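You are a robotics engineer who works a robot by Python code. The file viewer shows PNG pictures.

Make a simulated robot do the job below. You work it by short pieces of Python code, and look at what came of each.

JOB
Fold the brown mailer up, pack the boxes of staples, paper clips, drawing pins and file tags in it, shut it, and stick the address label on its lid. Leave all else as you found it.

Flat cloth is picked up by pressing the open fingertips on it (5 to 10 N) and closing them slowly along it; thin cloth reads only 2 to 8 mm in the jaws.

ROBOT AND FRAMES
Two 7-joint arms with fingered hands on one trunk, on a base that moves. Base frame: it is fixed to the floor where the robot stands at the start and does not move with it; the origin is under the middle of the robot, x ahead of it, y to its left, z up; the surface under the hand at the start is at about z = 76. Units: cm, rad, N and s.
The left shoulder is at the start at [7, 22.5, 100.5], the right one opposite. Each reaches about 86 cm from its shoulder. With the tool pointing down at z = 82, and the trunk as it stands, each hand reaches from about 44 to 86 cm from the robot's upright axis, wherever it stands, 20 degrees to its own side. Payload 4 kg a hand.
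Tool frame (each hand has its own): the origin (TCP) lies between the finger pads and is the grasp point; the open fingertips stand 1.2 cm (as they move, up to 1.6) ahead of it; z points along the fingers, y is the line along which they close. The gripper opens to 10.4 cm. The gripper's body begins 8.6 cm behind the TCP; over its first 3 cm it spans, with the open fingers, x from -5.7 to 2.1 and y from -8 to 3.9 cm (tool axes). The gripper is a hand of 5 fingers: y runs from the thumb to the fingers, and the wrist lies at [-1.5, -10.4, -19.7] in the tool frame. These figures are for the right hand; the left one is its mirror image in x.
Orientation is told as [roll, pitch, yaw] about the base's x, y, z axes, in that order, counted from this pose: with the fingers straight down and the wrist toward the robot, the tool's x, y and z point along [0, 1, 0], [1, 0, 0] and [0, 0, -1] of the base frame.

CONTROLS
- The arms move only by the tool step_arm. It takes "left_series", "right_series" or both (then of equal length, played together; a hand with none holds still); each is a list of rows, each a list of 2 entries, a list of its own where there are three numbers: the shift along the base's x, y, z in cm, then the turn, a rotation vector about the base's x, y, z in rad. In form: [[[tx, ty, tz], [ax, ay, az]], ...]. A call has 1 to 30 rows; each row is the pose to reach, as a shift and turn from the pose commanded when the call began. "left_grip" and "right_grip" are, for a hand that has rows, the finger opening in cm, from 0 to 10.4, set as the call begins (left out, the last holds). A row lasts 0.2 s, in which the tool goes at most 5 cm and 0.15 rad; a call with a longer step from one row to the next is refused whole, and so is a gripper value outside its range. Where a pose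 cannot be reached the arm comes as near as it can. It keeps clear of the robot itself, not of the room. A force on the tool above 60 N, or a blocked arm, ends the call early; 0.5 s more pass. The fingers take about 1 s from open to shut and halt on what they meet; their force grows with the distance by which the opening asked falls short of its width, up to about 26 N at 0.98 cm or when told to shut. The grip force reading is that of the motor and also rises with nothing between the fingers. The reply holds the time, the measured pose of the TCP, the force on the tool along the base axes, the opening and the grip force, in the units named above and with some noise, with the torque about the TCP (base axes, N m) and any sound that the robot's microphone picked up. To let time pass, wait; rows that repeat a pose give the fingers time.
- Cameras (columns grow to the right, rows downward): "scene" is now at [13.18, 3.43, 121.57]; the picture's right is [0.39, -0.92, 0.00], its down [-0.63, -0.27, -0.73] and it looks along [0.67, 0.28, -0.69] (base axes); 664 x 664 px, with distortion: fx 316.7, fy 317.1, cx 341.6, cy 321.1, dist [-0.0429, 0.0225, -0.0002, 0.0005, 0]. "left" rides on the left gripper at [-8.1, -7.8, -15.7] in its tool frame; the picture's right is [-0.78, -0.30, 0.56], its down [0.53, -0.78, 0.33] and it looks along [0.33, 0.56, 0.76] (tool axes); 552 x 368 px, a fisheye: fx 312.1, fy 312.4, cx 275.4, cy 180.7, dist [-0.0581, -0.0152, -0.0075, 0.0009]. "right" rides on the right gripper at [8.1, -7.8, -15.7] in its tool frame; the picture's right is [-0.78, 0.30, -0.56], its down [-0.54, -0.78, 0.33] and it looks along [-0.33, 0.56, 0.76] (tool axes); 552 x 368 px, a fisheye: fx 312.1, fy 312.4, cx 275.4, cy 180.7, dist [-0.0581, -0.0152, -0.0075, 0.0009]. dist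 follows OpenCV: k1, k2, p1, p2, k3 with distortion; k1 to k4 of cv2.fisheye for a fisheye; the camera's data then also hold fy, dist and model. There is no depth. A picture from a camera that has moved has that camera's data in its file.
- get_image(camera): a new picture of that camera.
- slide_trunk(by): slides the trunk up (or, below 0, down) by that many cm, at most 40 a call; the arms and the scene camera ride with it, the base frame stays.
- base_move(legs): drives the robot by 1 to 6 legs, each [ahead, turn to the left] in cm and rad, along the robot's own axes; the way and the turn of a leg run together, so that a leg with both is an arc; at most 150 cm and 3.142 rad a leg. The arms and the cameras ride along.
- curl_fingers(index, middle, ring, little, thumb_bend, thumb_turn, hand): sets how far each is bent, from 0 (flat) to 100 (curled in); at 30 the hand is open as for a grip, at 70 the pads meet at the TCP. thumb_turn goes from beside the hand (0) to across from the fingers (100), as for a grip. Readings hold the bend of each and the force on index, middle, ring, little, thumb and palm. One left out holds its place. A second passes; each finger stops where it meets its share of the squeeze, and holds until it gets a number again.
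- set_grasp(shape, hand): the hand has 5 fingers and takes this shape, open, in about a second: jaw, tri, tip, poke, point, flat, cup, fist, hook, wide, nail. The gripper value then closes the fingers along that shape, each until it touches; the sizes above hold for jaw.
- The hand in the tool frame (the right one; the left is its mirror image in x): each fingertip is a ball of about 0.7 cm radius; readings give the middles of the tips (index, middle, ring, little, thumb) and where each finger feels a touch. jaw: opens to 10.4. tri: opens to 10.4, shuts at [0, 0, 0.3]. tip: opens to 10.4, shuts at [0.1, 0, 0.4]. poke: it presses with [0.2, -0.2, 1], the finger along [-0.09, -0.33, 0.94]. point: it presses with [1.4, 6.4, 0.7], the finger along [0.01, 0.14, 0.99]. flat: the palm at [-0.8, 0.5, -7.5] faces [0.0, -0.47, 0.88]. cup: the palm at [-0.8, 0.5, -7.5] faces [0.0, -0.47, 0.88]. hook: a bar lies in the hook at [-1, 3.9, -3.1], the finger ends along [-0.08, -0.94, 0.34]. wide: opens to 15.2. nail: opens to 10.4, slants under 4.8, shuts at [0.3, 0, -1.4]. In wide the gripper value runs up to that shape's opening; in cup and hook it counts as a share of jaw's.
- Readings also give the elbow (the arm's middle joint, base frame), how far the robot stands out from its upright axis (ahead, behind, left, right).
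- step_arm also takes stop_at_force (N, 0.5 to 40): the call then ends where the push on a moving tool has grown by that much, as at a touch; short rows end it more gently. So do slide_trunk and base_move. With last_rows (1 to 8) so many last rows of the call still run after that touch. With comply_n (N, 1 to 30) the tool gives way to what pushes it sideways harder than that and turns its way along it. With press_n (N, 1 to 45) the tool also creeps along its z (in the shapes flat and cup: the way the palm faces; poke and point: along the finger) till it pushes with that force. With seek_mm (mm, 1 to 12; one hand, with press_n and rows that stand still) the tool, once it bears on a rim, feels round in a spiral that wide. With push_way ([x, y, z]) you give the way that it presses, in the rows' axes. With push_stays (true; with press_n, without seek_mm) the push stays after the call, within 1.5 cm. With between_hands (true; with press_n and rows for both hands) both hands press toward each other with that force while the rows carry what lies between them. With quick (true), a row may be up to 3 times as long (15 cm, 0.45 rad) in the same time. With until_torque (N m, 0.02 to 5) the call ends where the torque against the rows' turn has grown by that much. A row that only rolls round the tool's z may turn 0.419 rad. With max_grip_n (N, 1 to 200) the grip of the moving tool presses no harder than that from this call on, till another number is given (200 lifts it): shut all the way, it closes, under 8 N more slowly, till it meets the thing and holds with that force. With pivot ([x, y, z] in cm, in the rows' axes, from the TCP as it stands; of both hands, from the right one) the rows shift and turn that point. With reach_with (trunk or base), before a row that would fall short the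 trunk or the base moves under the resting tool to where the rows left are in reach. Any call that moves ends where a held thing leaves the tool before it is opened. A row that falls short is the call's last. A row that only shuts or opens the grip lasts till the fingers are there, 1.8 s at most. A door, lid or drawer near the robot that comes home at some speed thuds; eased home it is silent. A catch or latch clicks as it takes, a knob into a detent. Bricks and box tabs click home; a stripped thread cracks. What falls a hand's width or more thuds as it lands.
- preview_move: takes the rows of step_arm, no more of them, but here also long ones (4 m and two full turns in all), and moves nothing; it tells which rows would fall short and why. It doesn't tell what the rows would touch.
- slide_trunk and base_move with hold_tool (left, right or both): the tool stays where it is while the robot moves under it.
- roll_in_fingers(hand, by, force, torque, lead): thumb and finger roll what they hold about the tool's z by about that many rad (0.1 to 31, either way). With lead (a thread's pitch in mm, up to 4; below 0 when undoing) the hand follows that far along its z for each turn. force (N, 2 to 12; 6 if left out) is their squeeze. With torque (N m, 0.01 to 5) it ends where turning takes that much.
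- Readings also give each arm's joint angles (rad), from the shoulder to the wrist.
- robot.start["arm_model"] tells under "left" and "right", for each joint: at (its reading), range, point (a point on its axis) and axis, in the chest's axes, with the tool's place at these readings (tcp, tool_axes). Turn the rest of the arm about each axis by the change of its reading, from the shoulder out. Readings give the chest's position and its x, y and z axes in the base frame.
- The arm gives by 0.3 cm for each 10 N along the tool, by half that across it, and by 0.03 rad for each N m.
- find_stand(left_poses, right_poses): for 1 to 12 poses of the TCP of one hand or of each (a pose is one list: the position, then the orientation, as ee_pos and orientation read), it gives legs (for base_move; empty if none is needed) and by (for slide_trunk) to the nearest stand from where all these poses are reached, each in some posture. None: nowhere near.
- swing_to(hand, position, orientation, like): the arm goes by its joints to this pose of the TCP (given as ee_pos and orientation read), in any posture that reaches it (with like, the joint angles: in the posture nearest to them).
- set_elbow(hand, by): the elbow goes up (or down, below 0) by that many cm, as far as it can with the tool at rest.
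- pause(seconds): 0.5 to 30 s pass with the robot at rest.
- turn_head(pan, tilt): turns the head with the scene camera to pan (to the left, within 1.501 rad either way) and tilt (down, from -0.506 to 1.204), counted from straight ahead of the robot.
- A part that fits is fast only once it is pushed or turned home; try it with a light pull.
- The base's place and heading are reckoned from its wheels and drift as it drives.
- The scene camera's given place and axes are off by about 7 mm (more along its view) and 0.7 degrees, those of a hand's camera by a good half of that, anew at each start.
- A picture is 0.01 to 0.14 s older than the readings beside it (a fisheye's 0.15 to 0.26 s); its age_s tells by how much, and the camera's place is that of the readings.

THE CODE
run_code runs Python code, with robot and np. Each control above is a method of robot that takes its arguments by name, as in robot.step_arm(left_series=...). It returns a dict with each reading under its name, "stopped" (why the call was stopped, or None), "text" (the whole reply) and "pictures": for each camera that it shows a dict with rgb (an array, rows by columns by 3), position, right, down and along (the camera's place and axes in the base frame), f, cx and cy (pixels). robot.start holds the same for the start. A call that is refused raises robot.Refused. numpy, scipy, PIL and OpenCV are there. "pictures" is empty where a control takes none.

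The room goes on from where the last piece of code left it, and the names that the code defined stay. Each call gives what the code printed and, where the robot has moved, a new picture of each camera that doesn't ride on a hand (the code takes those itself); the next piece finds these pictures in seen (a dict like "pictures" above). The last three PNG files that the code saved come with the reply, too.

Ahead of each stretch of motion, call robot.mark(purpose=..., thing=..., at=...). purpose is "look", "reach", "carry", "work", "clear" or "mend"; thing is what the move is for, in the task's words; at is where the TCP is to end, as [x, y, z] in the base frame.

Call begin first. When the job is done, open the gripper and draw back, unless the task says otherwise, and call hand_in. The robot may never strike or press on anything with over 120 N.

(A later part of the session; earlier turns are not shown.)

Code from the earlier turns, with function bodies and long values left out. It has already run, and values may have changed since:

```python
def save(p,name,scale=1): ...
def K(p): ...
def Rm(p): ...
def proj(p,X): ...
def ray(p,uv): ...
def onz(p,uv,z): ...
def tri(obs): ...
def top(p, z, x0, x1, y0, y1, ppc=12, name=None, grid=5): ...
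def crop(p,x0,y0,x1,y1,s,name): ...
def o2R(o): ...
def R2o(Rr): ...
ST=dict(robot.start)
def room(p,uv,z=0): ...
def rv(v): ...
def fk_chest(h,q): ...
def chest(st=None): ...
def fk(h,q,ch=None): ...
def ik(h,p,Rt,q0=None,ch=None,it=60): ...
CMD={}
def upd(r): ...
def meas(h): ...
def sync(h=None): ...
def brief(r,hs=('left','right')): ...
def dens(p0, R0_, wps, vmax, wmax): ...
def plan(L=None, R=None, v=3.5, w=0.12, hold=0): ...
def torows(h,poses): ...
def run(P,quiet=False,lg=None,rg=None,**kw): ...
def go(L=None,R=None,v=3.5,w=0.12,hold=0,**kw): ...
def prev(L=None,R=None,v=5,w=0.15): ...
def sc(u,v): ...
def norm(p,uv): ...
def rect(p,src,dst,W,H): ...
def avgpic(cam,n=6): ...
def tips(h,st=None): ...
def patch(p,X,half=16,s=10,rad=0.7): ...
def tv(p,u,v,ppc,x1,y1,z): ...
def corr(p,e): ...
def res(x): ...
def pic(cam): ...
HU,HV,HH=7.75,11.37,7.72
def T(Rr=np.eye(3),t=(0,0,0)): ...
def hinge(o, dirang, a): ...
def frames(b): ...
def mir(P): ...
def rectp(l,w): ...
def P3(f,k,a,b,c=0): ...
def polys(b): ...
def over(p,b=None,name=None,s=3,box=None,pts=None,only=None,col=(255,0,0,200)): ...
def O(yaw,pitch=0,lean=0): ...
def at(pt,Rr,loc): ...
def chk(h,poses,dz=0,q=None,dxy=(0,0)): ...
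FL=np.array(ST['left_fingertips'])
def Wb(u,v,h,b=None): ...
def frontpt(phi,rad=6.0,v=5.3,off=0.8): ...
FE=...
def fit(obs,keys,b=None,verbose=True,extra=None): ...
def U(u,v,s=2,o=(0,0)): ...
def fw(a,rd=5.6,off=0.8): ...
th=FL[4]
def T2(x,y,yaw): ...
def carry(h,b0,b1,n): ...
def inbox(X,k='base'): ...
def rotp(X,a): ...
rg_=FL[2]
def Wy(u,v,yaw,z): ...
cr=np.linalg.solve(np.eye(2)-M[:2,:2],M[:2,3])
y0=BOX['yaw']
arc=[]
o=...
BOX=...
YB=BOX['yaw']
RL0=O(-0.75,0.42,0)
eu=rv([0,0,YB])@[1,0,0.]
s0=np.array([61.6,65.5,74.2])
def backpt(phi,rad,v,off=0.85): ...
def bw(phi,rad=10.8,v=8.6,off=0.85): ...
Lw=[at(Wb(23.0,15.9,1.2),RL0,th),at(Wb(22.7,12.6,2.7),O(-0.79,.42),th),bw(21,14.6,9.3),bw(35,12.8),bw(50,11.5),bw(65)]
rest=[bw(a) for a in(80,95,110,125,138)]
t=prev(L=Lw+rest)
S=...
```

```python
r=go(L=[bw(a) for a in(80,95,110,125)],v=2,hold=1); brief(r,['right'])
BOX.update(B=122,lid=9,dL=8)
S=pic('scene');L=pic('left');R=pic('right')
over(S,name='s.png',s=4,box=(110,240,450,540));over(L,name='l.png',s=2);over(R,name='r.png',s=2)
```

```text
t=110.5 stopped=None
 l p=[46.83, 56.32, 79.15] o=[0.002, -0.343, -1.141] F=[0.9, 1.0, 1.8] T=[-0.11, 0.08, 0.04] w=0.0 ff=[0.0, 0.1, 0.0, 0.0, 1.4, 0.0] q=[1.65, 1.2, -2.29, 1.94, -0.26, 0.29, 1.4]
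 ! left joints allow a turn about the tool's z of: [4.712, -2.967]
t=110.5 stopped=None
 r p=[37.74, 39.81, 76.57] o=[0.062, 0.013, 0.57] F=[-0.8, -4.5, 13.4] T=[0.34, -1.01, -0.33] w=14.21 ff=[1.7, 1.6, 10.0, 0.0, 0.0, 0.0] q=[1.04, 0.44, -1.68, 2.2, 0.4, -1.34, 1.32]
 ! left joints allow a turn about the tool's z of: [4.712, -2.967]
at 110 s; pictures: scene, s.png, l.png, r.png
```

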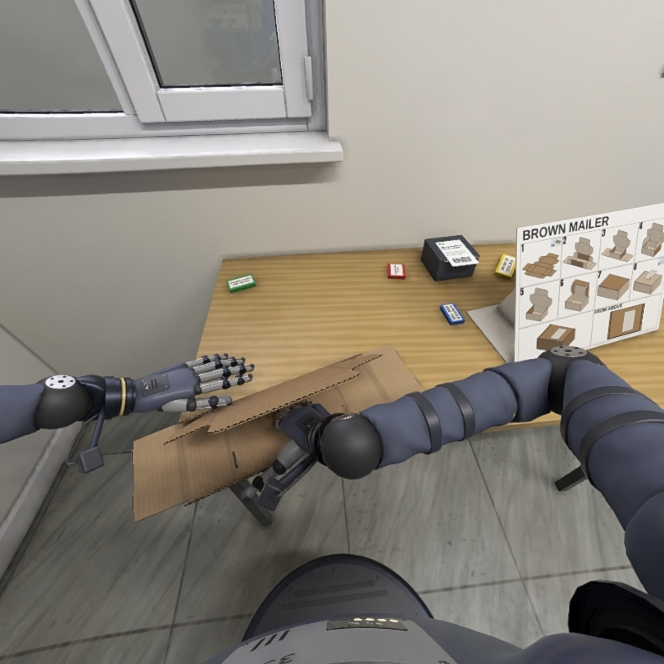

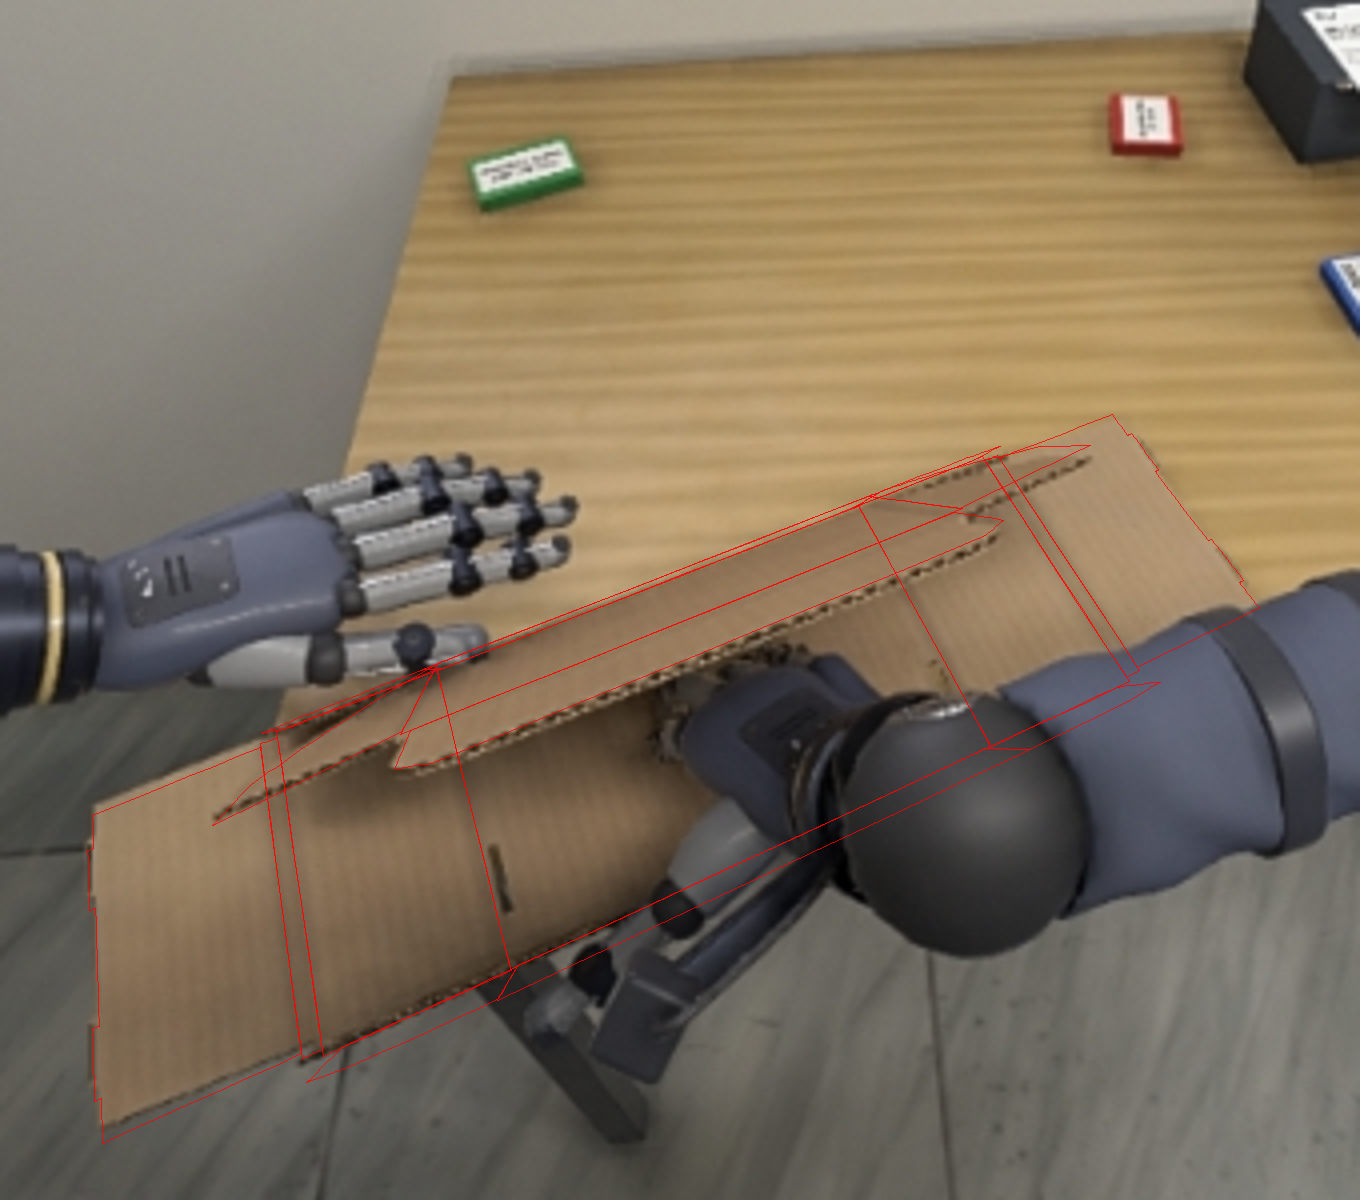

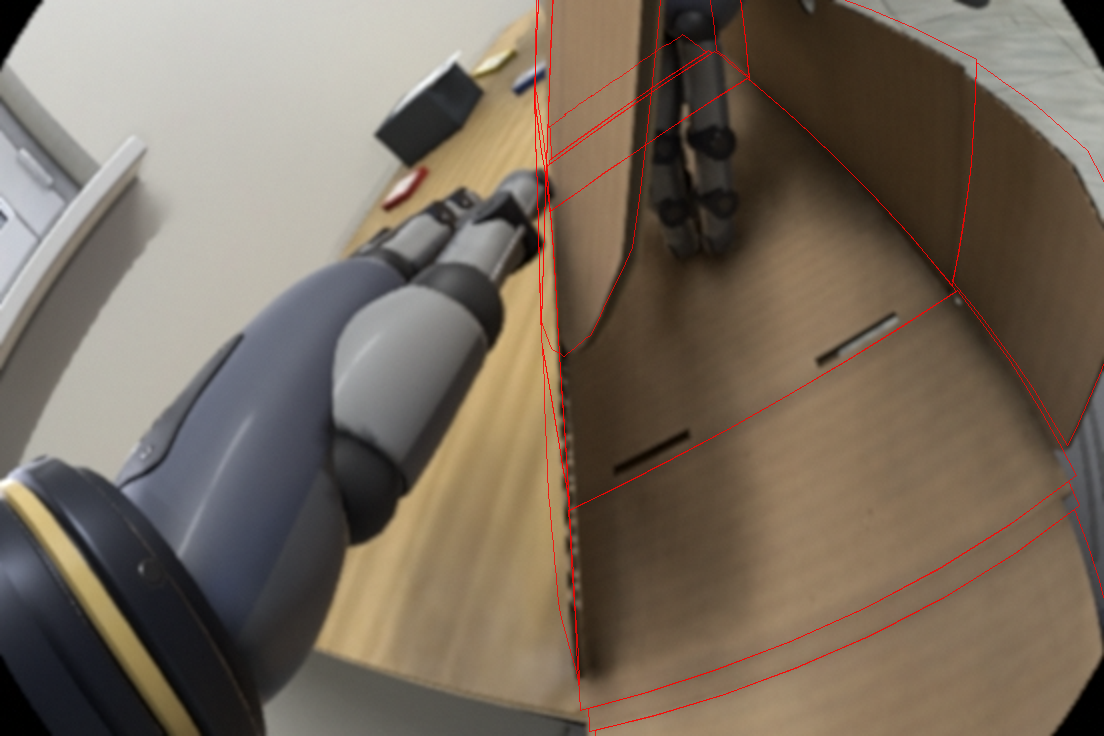

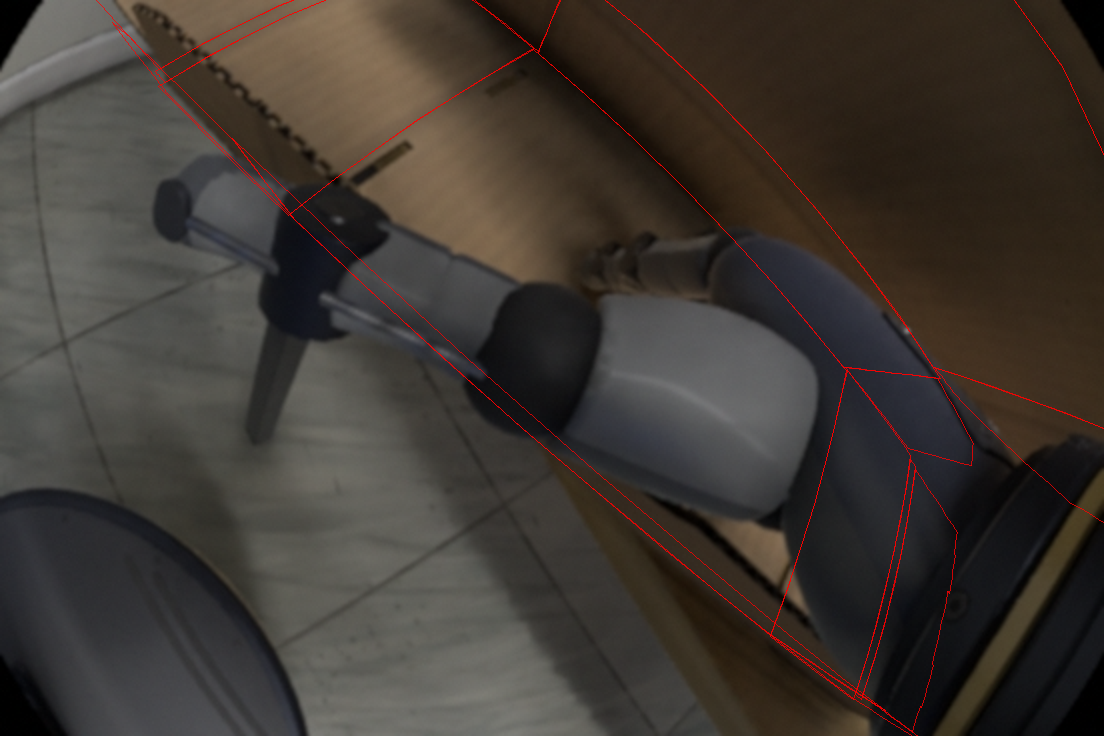

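```python
r=go(L=[bw(134,10.2),bw(142,9.7)],v=1.0,hold=3); brief(r,['right'])
BOX.update(B=139,lid=2,dL=10)
S=pic('scene');L=pic('left')
over(S,name='s.png',s=4,box=(110,240,450,540));over(L,name='l.png',s=2)
```

```text
t=112.3 stopped=None
 l p=[45.07, 56.17, 77.12] o=[-0.01, -0.31, -1.143] F=[3.2, 0.9, 8.7] T=[-0.51, 0.33, 0.21] w=0.0 ff=[0.0, 0.0, 0.0, 0.0, 8.7, 0.0] q=[1.61, 1.18, -2.31, 1.95, -0.26, 0.25, 1.38]
 ! left joints allow a turn about the tool's z of: [4.538, -2.967]
t=112.3 stopped=None
 r p=[37.41, 40.51, 76.65] o=[0.072, 0.009, 0.598] F=[-5.3, 4.5, 18.2] T=[0.45, -1.34, 0.44] w=14.47 ff=[1.9, 4.7, 11.1, 0.0, 0.0, 0.0] q=[1.04, 0.43, -1.69, 2.2, 0.4, -1.32, 1.3]
 ! left joints allow a turn about the tool's z of: [4.538, -2.967]
at 112 s; pictures: scene, s.png, l.png
```

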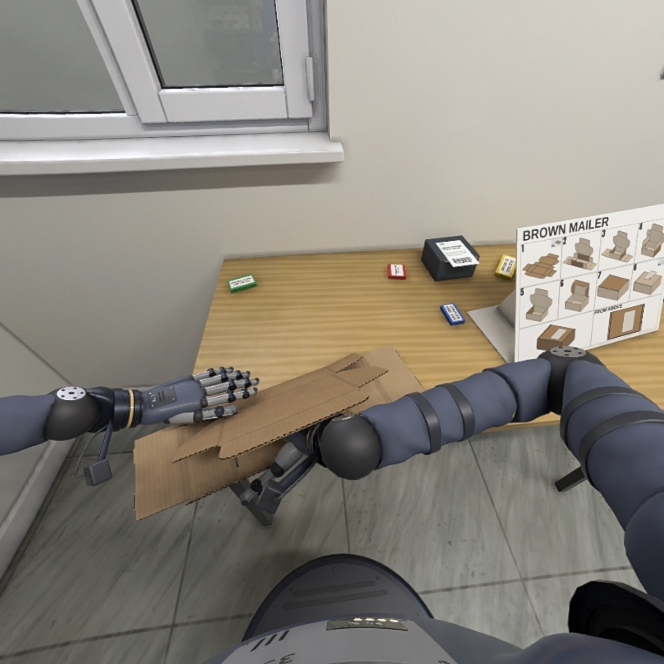

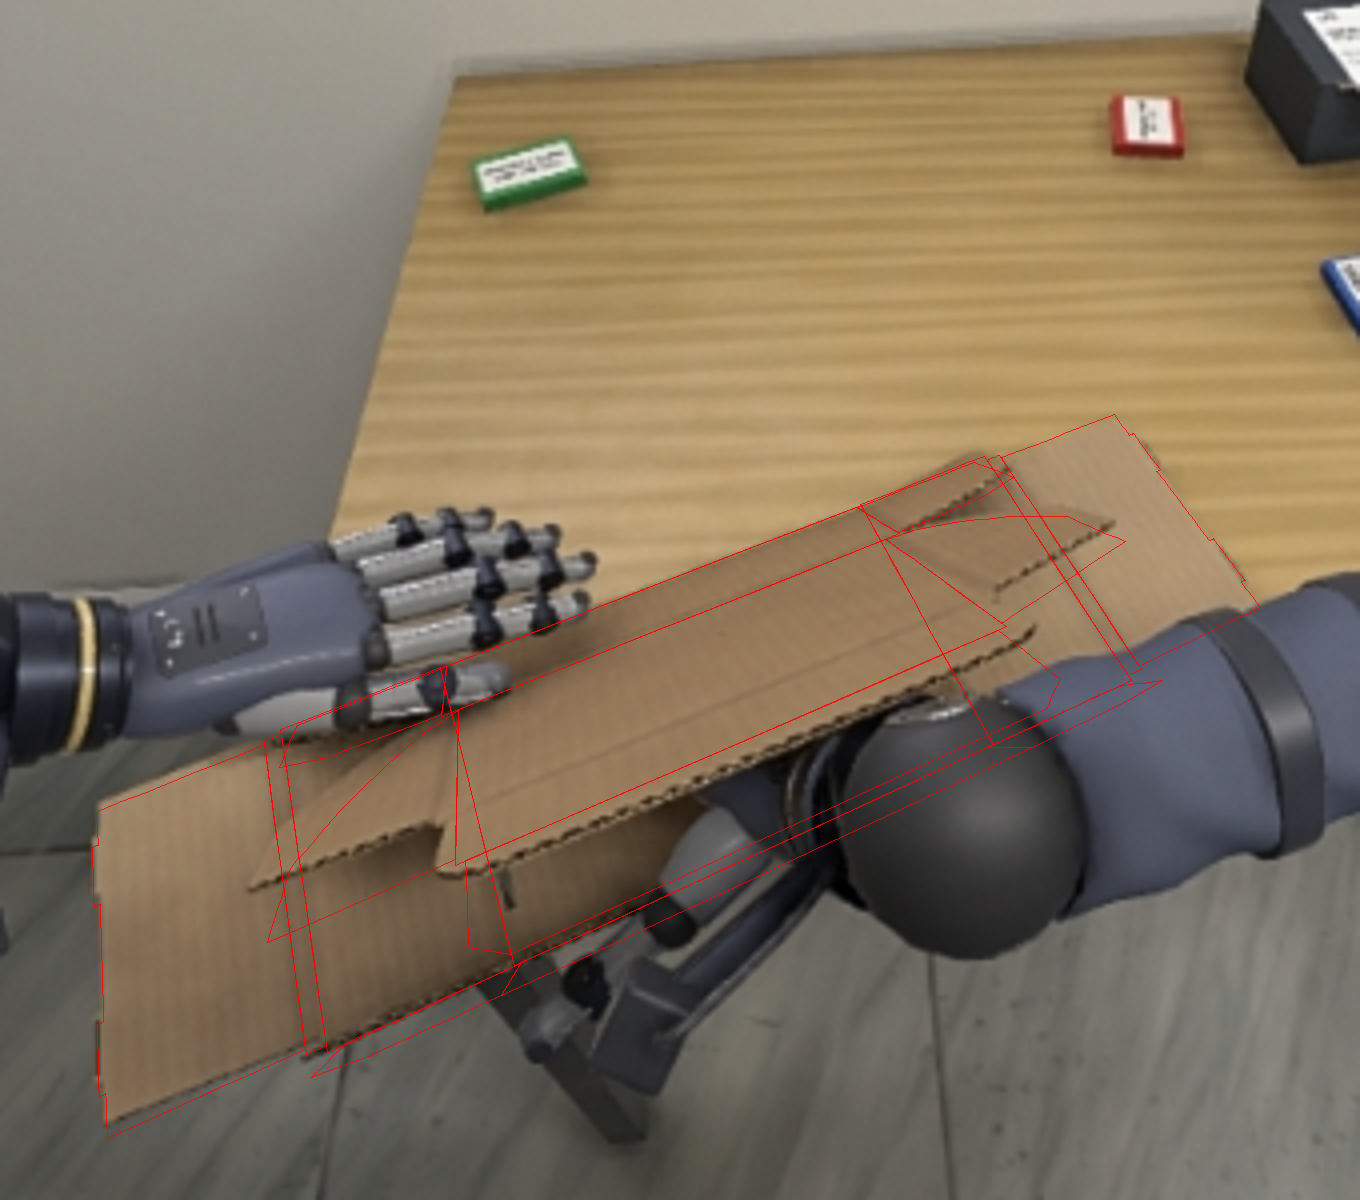

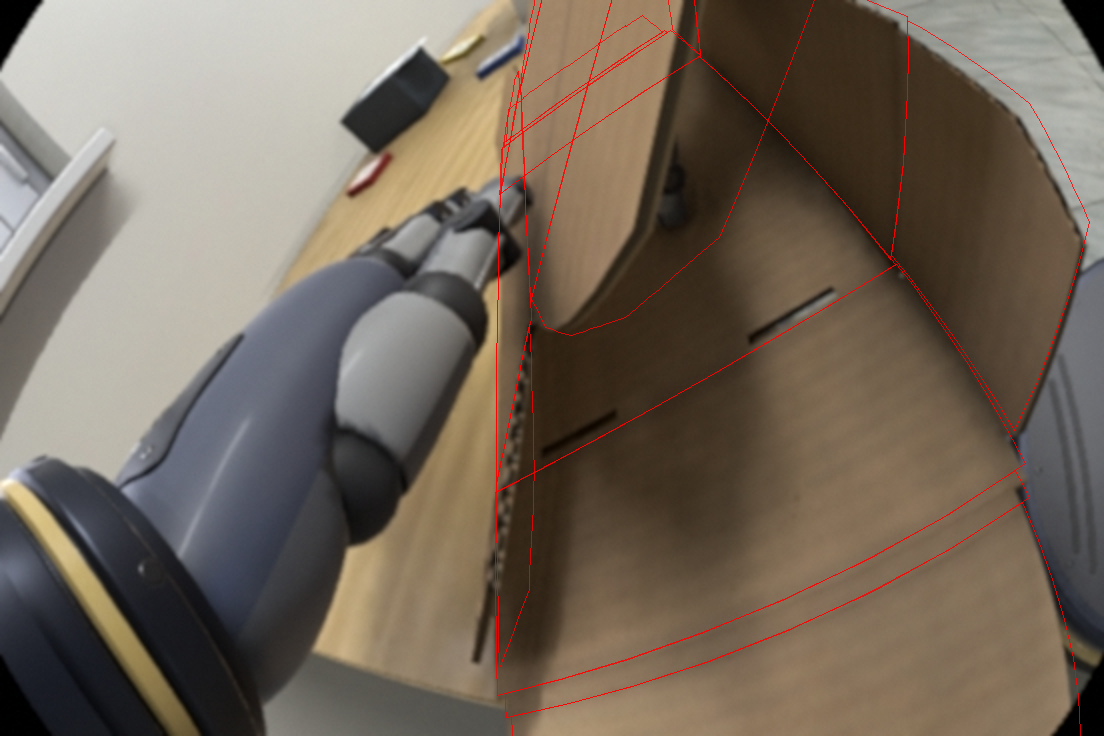

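```python
P=plan(L=[bw(a,rd,8.6,1.0) for a,rd in((125,10.3),(105,10.8),(85,10.8),(68,10.8),(55,10.8))],v=3)
P['left']=[CMD['left']]*7+P['left']
r=run(P); brief(r,['right'])
BOX.update(B=72,lid=0,dL=0)
S=pic('scene');L=pic('left');R=pic('right')
over(S,name='s.png',s=4,box=(110,220,450,540));over(L,name='l.png',s=2);over(R,name='r.png',s=2)
```

```text
t=115.8 stopped=None
 l p=[57.81, 60.9, 77.79] o=[-0.004, -0.416, -0.984] F=[0.4, 0.7, 1.1] T=[0.02, 0.02, 0.01] w=0.0 ff=[0.0, 0.0, 0.0, 0.0, 0.0, 0.0] q=[1.43, 1.07, -2.04, 1.53, 0.01, 0.44, 1.24]
 ! left joints allow a turn about the tool's z of: [4.887, -3.491]
t=115.8 stopped=None
 r p=[37.75, 40.02, 76.64] o=[0.072, 0.008, 0.576] F=[-0.9, -1.5, 17.4] T=[0.55, -1.21, -0.12] w=14.03 ff=[4.0, 7.7, 5.4, 0.0, 0.0, 0.1] q=[1.04, 0.44, -1.68, 2.2, 0.39, -1.34, 1.32]
 ! left joints allow a turn about the tool's z of: [4.887, -3.491]
at 116 s; pictures: scene, s.png, l.png, r.png
```

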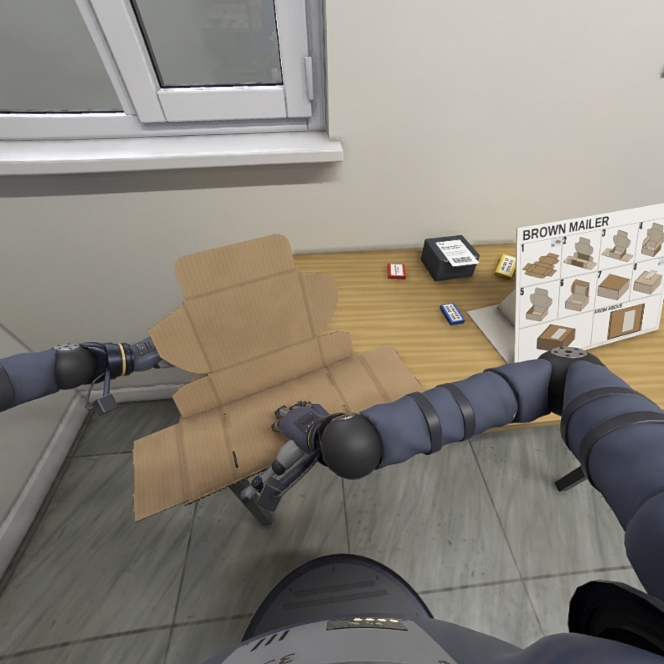

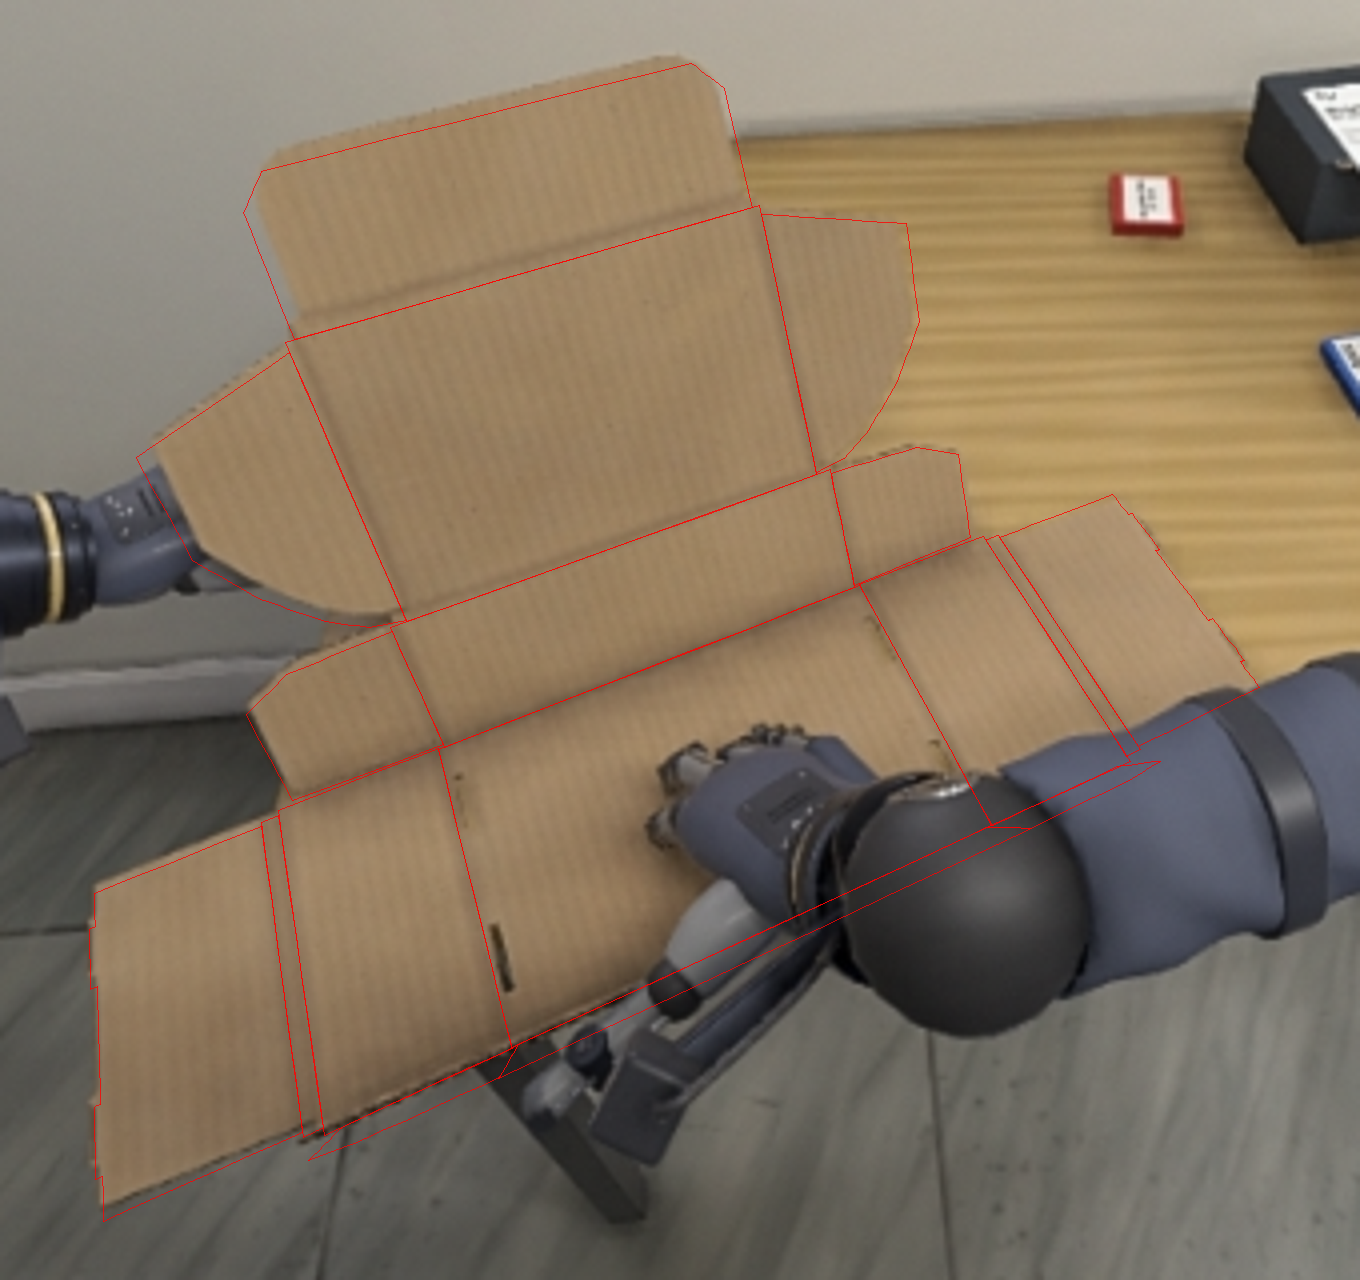

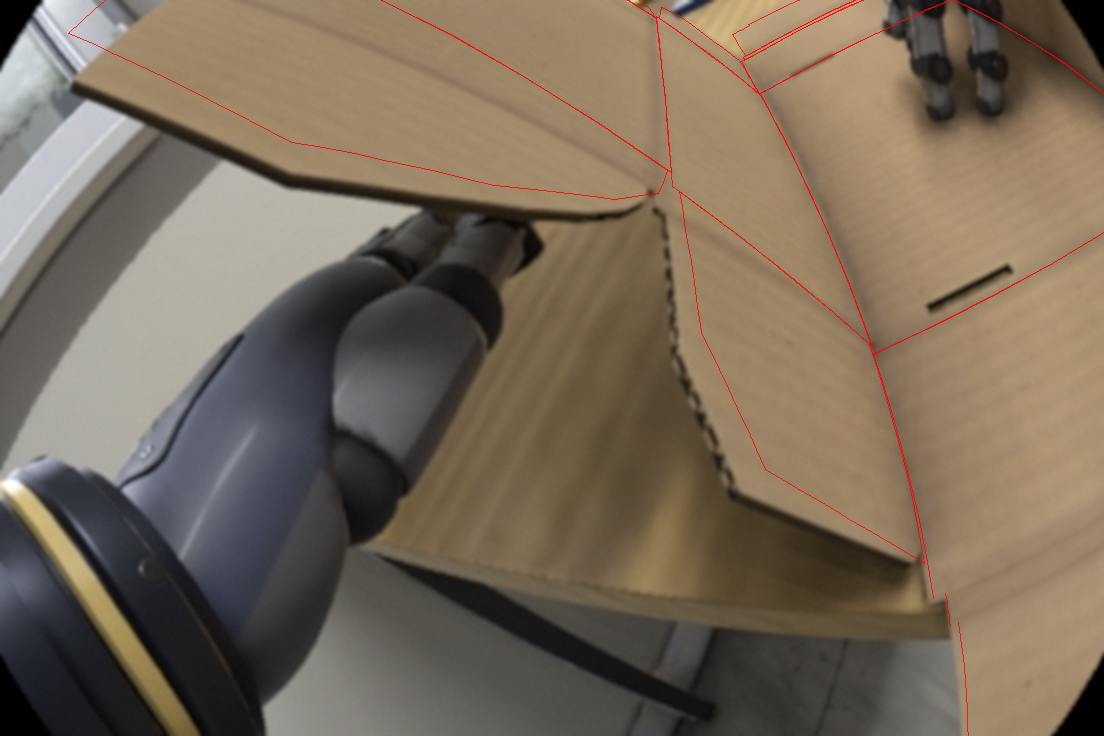

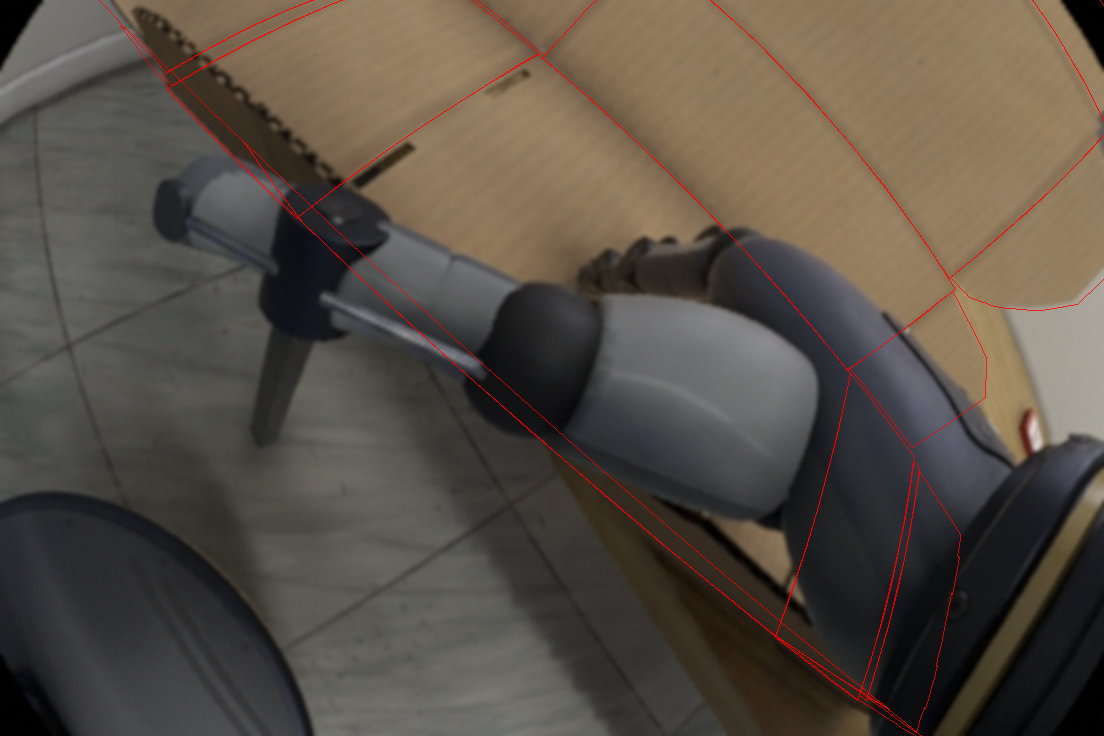

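```python
o=(110,220)
BOX=fit([(L,('eBL',7.2,-5.9),U(733,493)),(L,('dL',6.9,-6.6),U(288,185)),(L,('dL',7,-11.9),U(73,87)),(L,'sLB',U(970,288)),(S,'sLF',U(501,958,4,o)),(S,'irb',U(1116,494,4,o)),(S,'irf',U(1259,686,4,o)),(S,'ll',U(306,317,4,o)),(S,'lr',U(745,188,4,o)),(S,'hl',U(405,615,4,o)),(S,'hr',U(815,468,4,o)),(R,'sLF',U(385,165)),(R,'sLB',U(508,82))],['x','y','yaw','B','lid','dL'])
BOX['F']=68; YB=BOX['yaw']
SG={'eFL':1,'eFR':-1,'eBL':-1,'eBR':1}
def earpose(k,beta,phi,Rr,TP,ref,rad,hh=3.7,off=0.65,use=(0,1,2,3)):
    b=dict(BOX); b[k]=beta; b[k[1]]=phi; f=frames(b)[k]
    X=(f@np.array([rad,SG[k]*hh,0,1]))[:3]; p=X-Rr@TP[ref]
    loc=(np.linalg.inv(f)@np.c_[TP@Rr.T+p,np.ones(5)].T).T[:,:3]
    ok=[i for i in use if -0.3<loc[i,0]<7.4]
    p=p-f[:3,2]*(max(loc[i,2] for i in ok)+off)
    return (p,Rr)
def showpose(poses,TP):
    for p,Rr in poses: print(inbox(TP@Rr.T+p).round(1).tolist())
E=[]
for be,ph,yw,rad in((-12,66,-1.5,5.3),(15,73,-1.5,5.4),(40,78,-1.45,5.6),(65,77,-1.35,5.9),(90,72,-1.25,6.2),(110,67,-1.15,6.5),(125,64,-1.1,6.6),(140,62,-1.05,6.7)):
    E.append(earpose('eBL',be,ph,O(YB+yw,0.25),FL,0,rad))
pre=[at(Wb(17.5,10,8),O(YB-1.4,0.35),FL[0]),at(Wb(14.5,16.3,4.5),O(YB-1.5,0.25),FL[0])]
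showpose(pre+E,FL); prev(L=pre+E)
```

```text
{'x': 45.648, 'y': 42.423, 'yaw': 0.362, 'B': 62.563, 'lid': 5.265, 'dL': 7.078} res [1.6 1.4 3.5 1.1 1.6 0.2 0.8 3.6 1.7 1.4 0.9 4.5 3.1]
[[17.5, 10.0, 8.1], [19.8, 9.2, 7.8], [21.9, 10.5, 8.0], [23.5, 13.2, 8.4], [13.9, 13.9, 8.8]]
[[14.5, 16.3, 4.6], [16.7, 15.3, 4.2], [18.9, 16.4, 4.5], [20.8, 18.9, 5.1], [11.3, 20.4, 5.7]]
[[10.8, 16.2, 2.7], [13.1, 15.3, 2.3], [15.2, 16.3, 2.6], [17.2, 18.8, 3.2], [7.6, 20.4, 3.8]]
[[8.1, 16.6, 3.8], [10.3, 15.6, 3.4], [12.5, 16.7, 3.6], [14.4, 19.2, 4.3], [4.9, 20.7, 4.9]]
[[5.5, 15.9, 4.3], [7.8, 15.0, 3.9], [9.9, 16.2, 4.1], [11.7, 18.8, 4.8], [2.1, 19.9, 5.4]]
[[3.6, 14.3, 4.8], [6.0, 13.7, 4.4], [8.0, 15.0, 4.6], [9.5, 17.8, 5.3], [-0.1, 17.9, 5.9]]
[[3.0, 12.2, 5.4], [5.4, 11.8, 5.0], [7.2, 13.4, 5.3], [8.5, 16.3, 6.0], [-1.1, 15.4, 6.6]]
[[3.1, 10.5, 6.0], [5.5, 10.3, 5.6], [7.2, 12.1, 5.9], [8.1, 15.1, 6.5], [-1.3, 13.3, 7.1]]
[[3.5, 9.1, 6.2], [5.9, 9.0, 5.8], [7.5, 10.8, 6.1], [8.3, 13.9, 6.7], [-1.1, 11.6, 7.3]]
[[4.1, 7.6, 6.1], [6.5, 7.7, 5.8], [8.0, 9.6, 6.0], [8.7, 12.7, 6.7], [-0.6, 9.9, 7.2]]
every row is in reach
left fingertips at the last pose, as now bent (base frame): [[46.8, 50.7, 82.4], [49.0, 51.9, 81.9], [49.6, 54.2, 82.2], [49.2, 57.3, 82.8], [41.3, 51.3, 83.4]]
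at 116 s; pictures: scene
```

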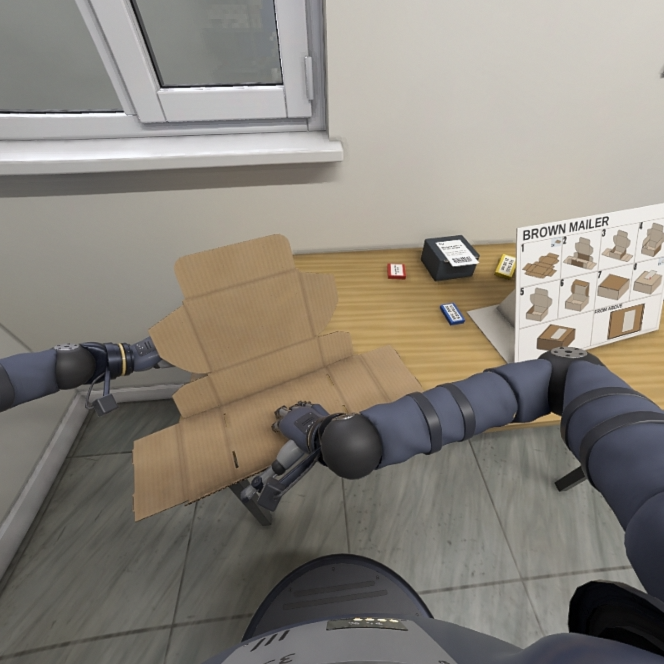

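```python
E=[]
for be,ph,yw,rad in((-12,64,-1.5,5.3),(15,70,-1.5,5.4),(40,75,-1.45,5.6),(65,72,-1.35,5.9),(90,66,-1.25,6.2),(110,61,-1.15,6.5),(125,58,-1.1,6.6),(138,56,-1.05,6.7)):
    E.append(earpose('eBL',be,ph,O(YB+yw,0.25),FL,0,rad,3.3))
E[0]=(E[0][0]+[0,0,1.0],E[0][1])
robot.mark(purpose='work',thing='fold the back left ear in',at=list(E[-1][0]))
r=go(L=pre+E,v=2.2,hold=2); brief(r,['right'])
b=dict(BOX,eBL=135,B=58)
S=pic('scene');L=pic('left');R=pic('right')
over(S,b,name='s.png',s=4,box=(110,220,450,540));over(L,b,name='l.png',s=2);over(R,b,name='r.png',s=2)
```

```text
t=123.2 stopped=None
 l p=[40.95, 57.66, 77.57] o=[0.0, -0.253, -0.693] F=[-0.2, 0.3, 0.6] T=[-0.05, -0.09, -0.04] w=9.6 ff=[0.1, 0.7, 0.0, 0.0, 0.0, 0.0] q=[-0.34, 0.7, 0.04, 2.29, -2.18, 0.96, 2.81]
 ! left joints allow a turn about the tool's z of: [4.887, -0.698]
t=123.2 stopped=None
 r p=[37.67, 40.16, 76.61] o=[0.071, 0.011, 0.583] F=[-2.2, 0.3, 17.0] T=[0.48, -1.24, 0.03] w=14.12 ff=[2.5, 7.5, 6.3, 0.1, 0.0, 0.0] q=[1.04, 0.44, -1.68, 2.2, 0.4, -1.33, 1.31]
 ! left joints allow a turn about the tool's z of: [4.887, -0.698]
at 123 s; pictures: scene, s.png, l.png, r.png
```

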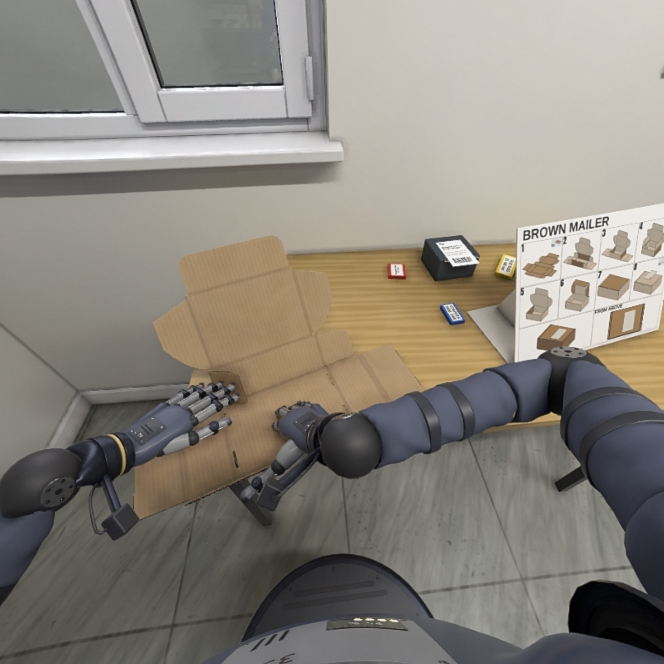

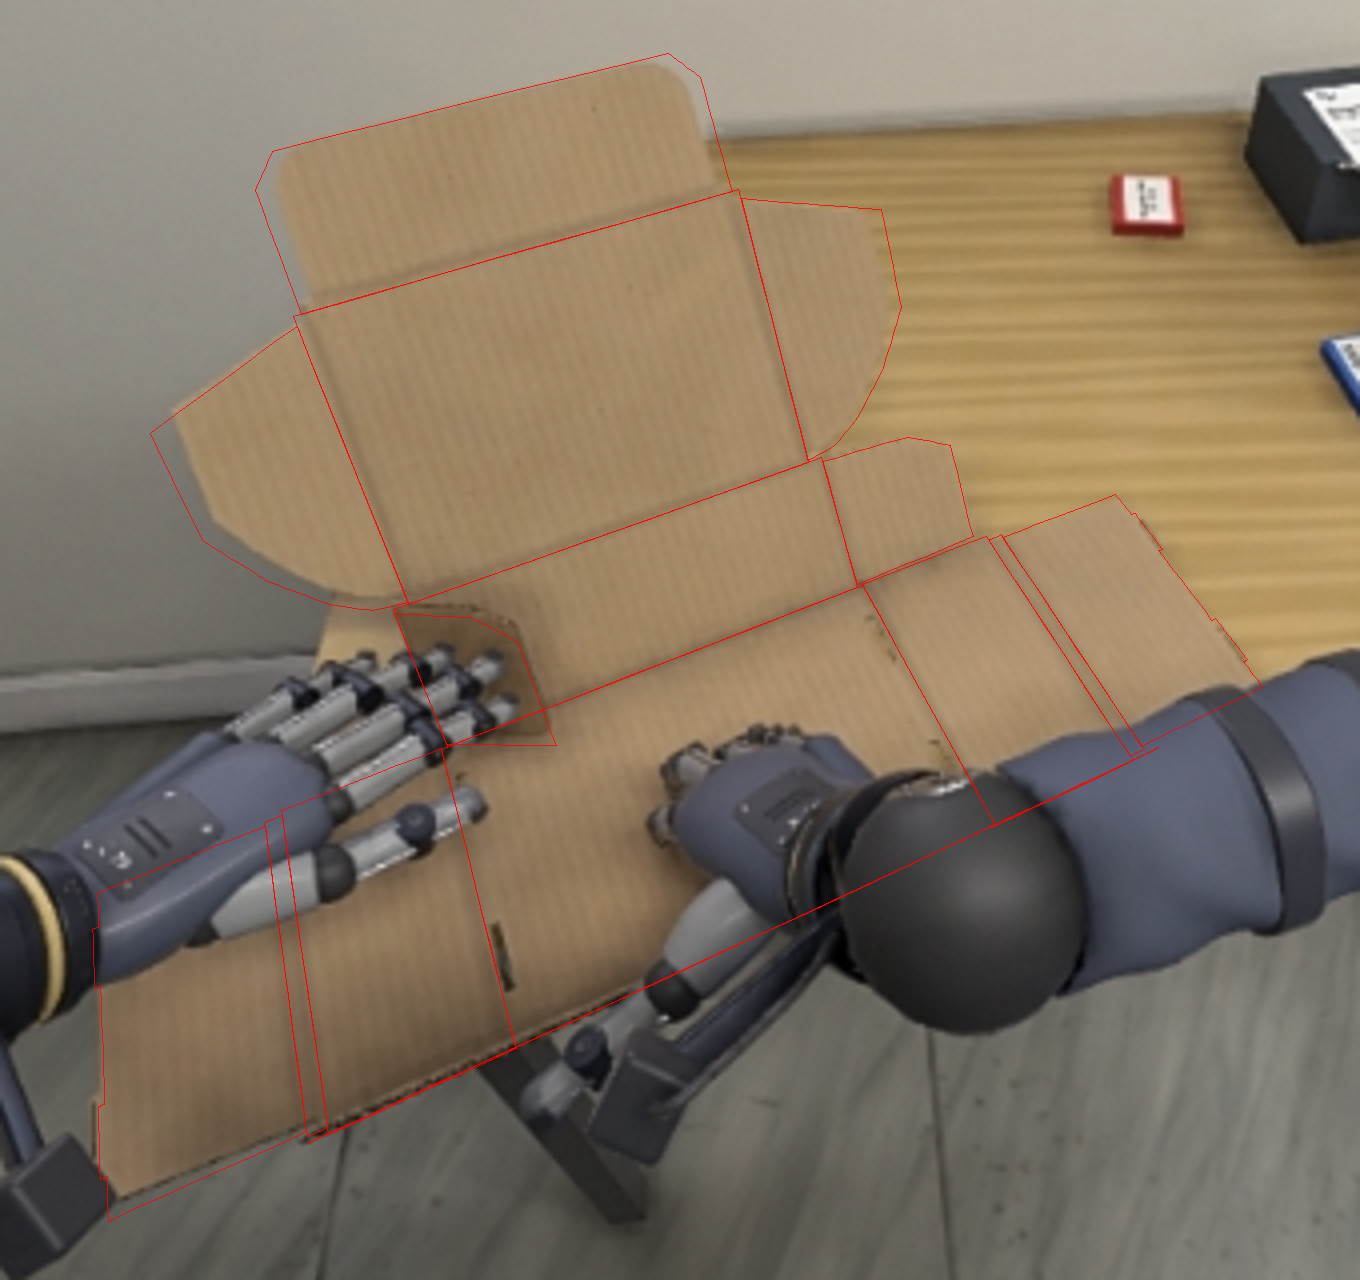

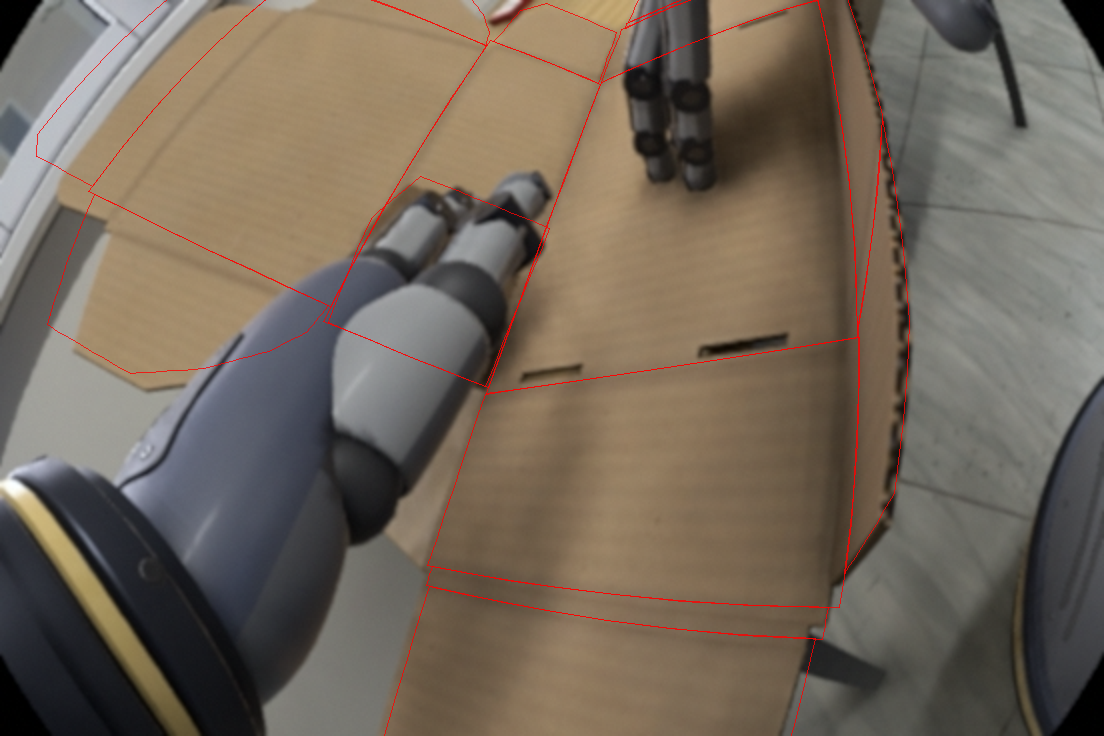

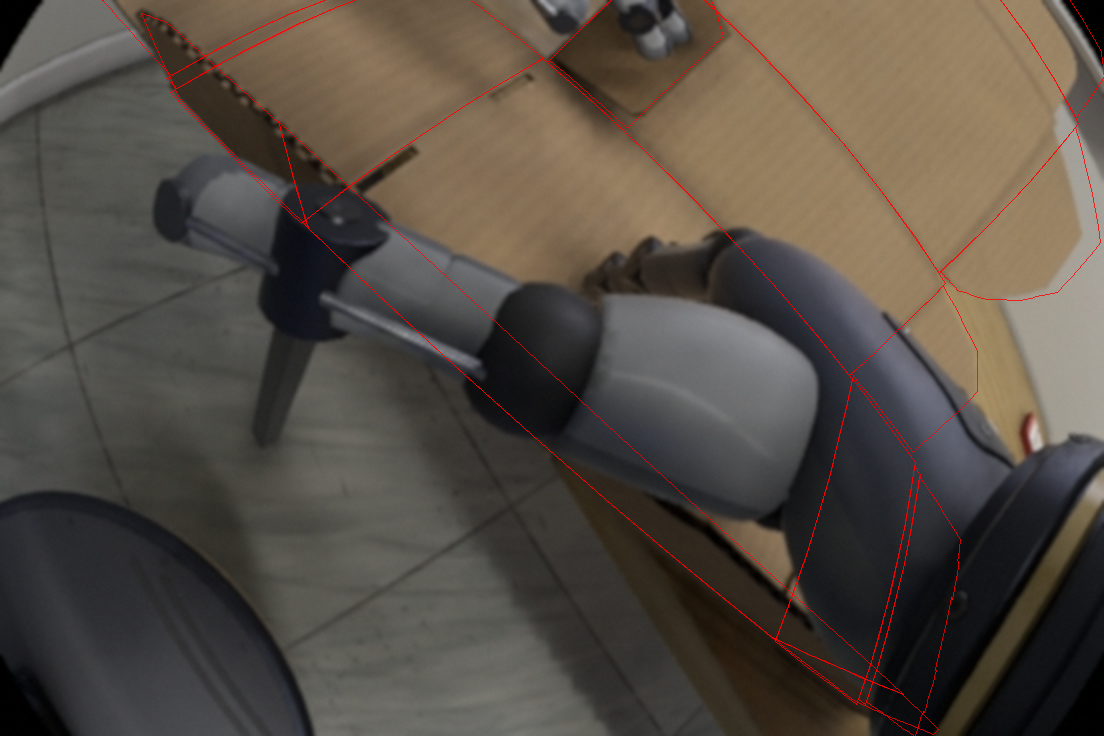

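```python
E=[]
for be,ph,yw,rad in((-12,68,-1.45,5.8),(15,75,-1.45,5.8),(40,80,-1.5,5.9),(65,78,-1.5,6.3),(90,73,-1.55,6.8),(110,68,-1.55,7.2),(125,65,-1.55,7.5),(140,63,-1.55,7.8)):
    E.append(earpose('eFL',be,ph,O(YB+yw,0.25),FL,2,rad,3.3))
E[0]=(E[0][0]+[0,0,1.0],E[0][1])
pre=[at(Wb(1.5,13.5,6),O(YB-1.15,0.25),FL[0]),at(Wb(-1,20.8,5.5),O(YB-1.35,0.25),FL[0]),at(Wb(-12,21.2,4.5),O(YB-1.45,0.25),FL[0]),at(Wb(-15.5,20.3,4.2),O(YB-1.45,0.25),FL[0])]
showpose(pre+E,FL); t=prev(L=pre+E)
if 'short' not in t:
    robot.mark(purpose='reach',thing='front left ear',at=list(E[0][0]))
    r=go(L=pre,v=3)
    BOX.update(eBL=77,B=63)
    S=pic('scene');L=pic('left');R=pic('right')
    over(S,name='s.png',s=4,box=(110,220,450,540));over(L,name='l.png',s=2);over(R,name='r.png',s=2)
```

```text
[[1.5, 13.5, 6.1], [3.9, 13.4, 5.7], [5.6, 15.1, 6.0], [6.6, 18.1, 6.6], [-2.9, 16.3, 7.2]]
[[-1.0, 20.8, 5.6], [1.3, 20.2, 5.2], [3.3, 21.5, 5.5], [4.9, 24.3, 6.1], [-4.8, 24.4, 6.7]]
[[-12.0, 21.2, 4.6], [-9.7, 20.3, 4.2], [-7.6, 21.5, 4.5], [-5.8, 24.1, 5.1], [-15.4, 25.2, 5.7]]
[[-15.5, 20.3, 4.3], [-13.2, 19.4, 3.9], [-11.1, 20.6, 4.2], [-9.3, 23.2, 4.8], [-18.9, 24.3, 5.4]]
[[-15.1, 16.4, 3.5], [-12.8, 15.6, 3.1], [-10.7, 16.7, 3.4], [-8.9, 19.3, 4.0], [-18.5, 20.4, 4.6]]
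[[-12.1, 16.7, 3.5], [-9.9, 15.8, 3.2], [-7.8, 17.0, 3.4], [-5.9, 19.6, 4.1], [-15.5, 20.6, 4.6]]
[[-9.5, 16.1, 4.0], [-7.2, 15.1, 3.6], [-5.1, 16.1, 3.8], [-3.1, 18.6, 4.5], [-12.6, 20.2, 5.1]]
[[-7.5, 14.4, 4.5], [-5.3, 13.4, 4.1], [-3.1, 14.5, 4.4], [-1.2, 17.0, 5.0], [-10.7, 18.5, 5.6]]
[[-6.6, 12.9, 5.3], [-4.4, 11.8, 4.9], [-2.2, 12.8, 5.1], [-0.1, 15.2, 5.8], [-9.6, 17.2, 6.4]]
[[-6.4, 11.0, 6.0], [-4.2, 9.9, 5.6], [-2.0, 10.9, 5.9], [0.1, 13.3, 6.5], [-9.4, 15.3, 7.1]]
[[-6.5, 9.3, 6.4], [-4.4, 8.2, 6.0], [-2.1, 9.2, 6.3], [-0.1, 11.6, 6.9], [-9.5, 13.6, 7.5]]
[[-6.8, 7.6, 6.6], [-4.6, 6.5, 6.2], [-2.4, 7.5, 6.4], [-0.3, 9.9, 7.1], [-9.8, 11.9, 7.7]]
every row is in reach
left fingertips at the last pose, as now bent (base frame): [[36.4, 47.0, 82.7], [39.0, 46.8, 82.4], [40.7, 48.6, 82.6], [41.7, 51.5, 83.3], [32.2, 50.1, 83.8]]
t=126.2 stopped=None
 l p=[20.67, 63.89, 75.69] o=[0.006, -0.242, -1.095] F=[0.4, 0.7, 0.1] T=[-0.02, 0.0, 0.02] w=9.6 ff=[0.1, 0.0, 0.0, 0.1, 0.0, 0.1] q=[-0.96, 0.36, 0.67, 2.34, -1.54, 1.35, 1.76]
 ! left joints allow a turn about the tool's z of: [2.443, -0.873]
at 126 s; pictures: scene, s.png, l.png, r.png
```

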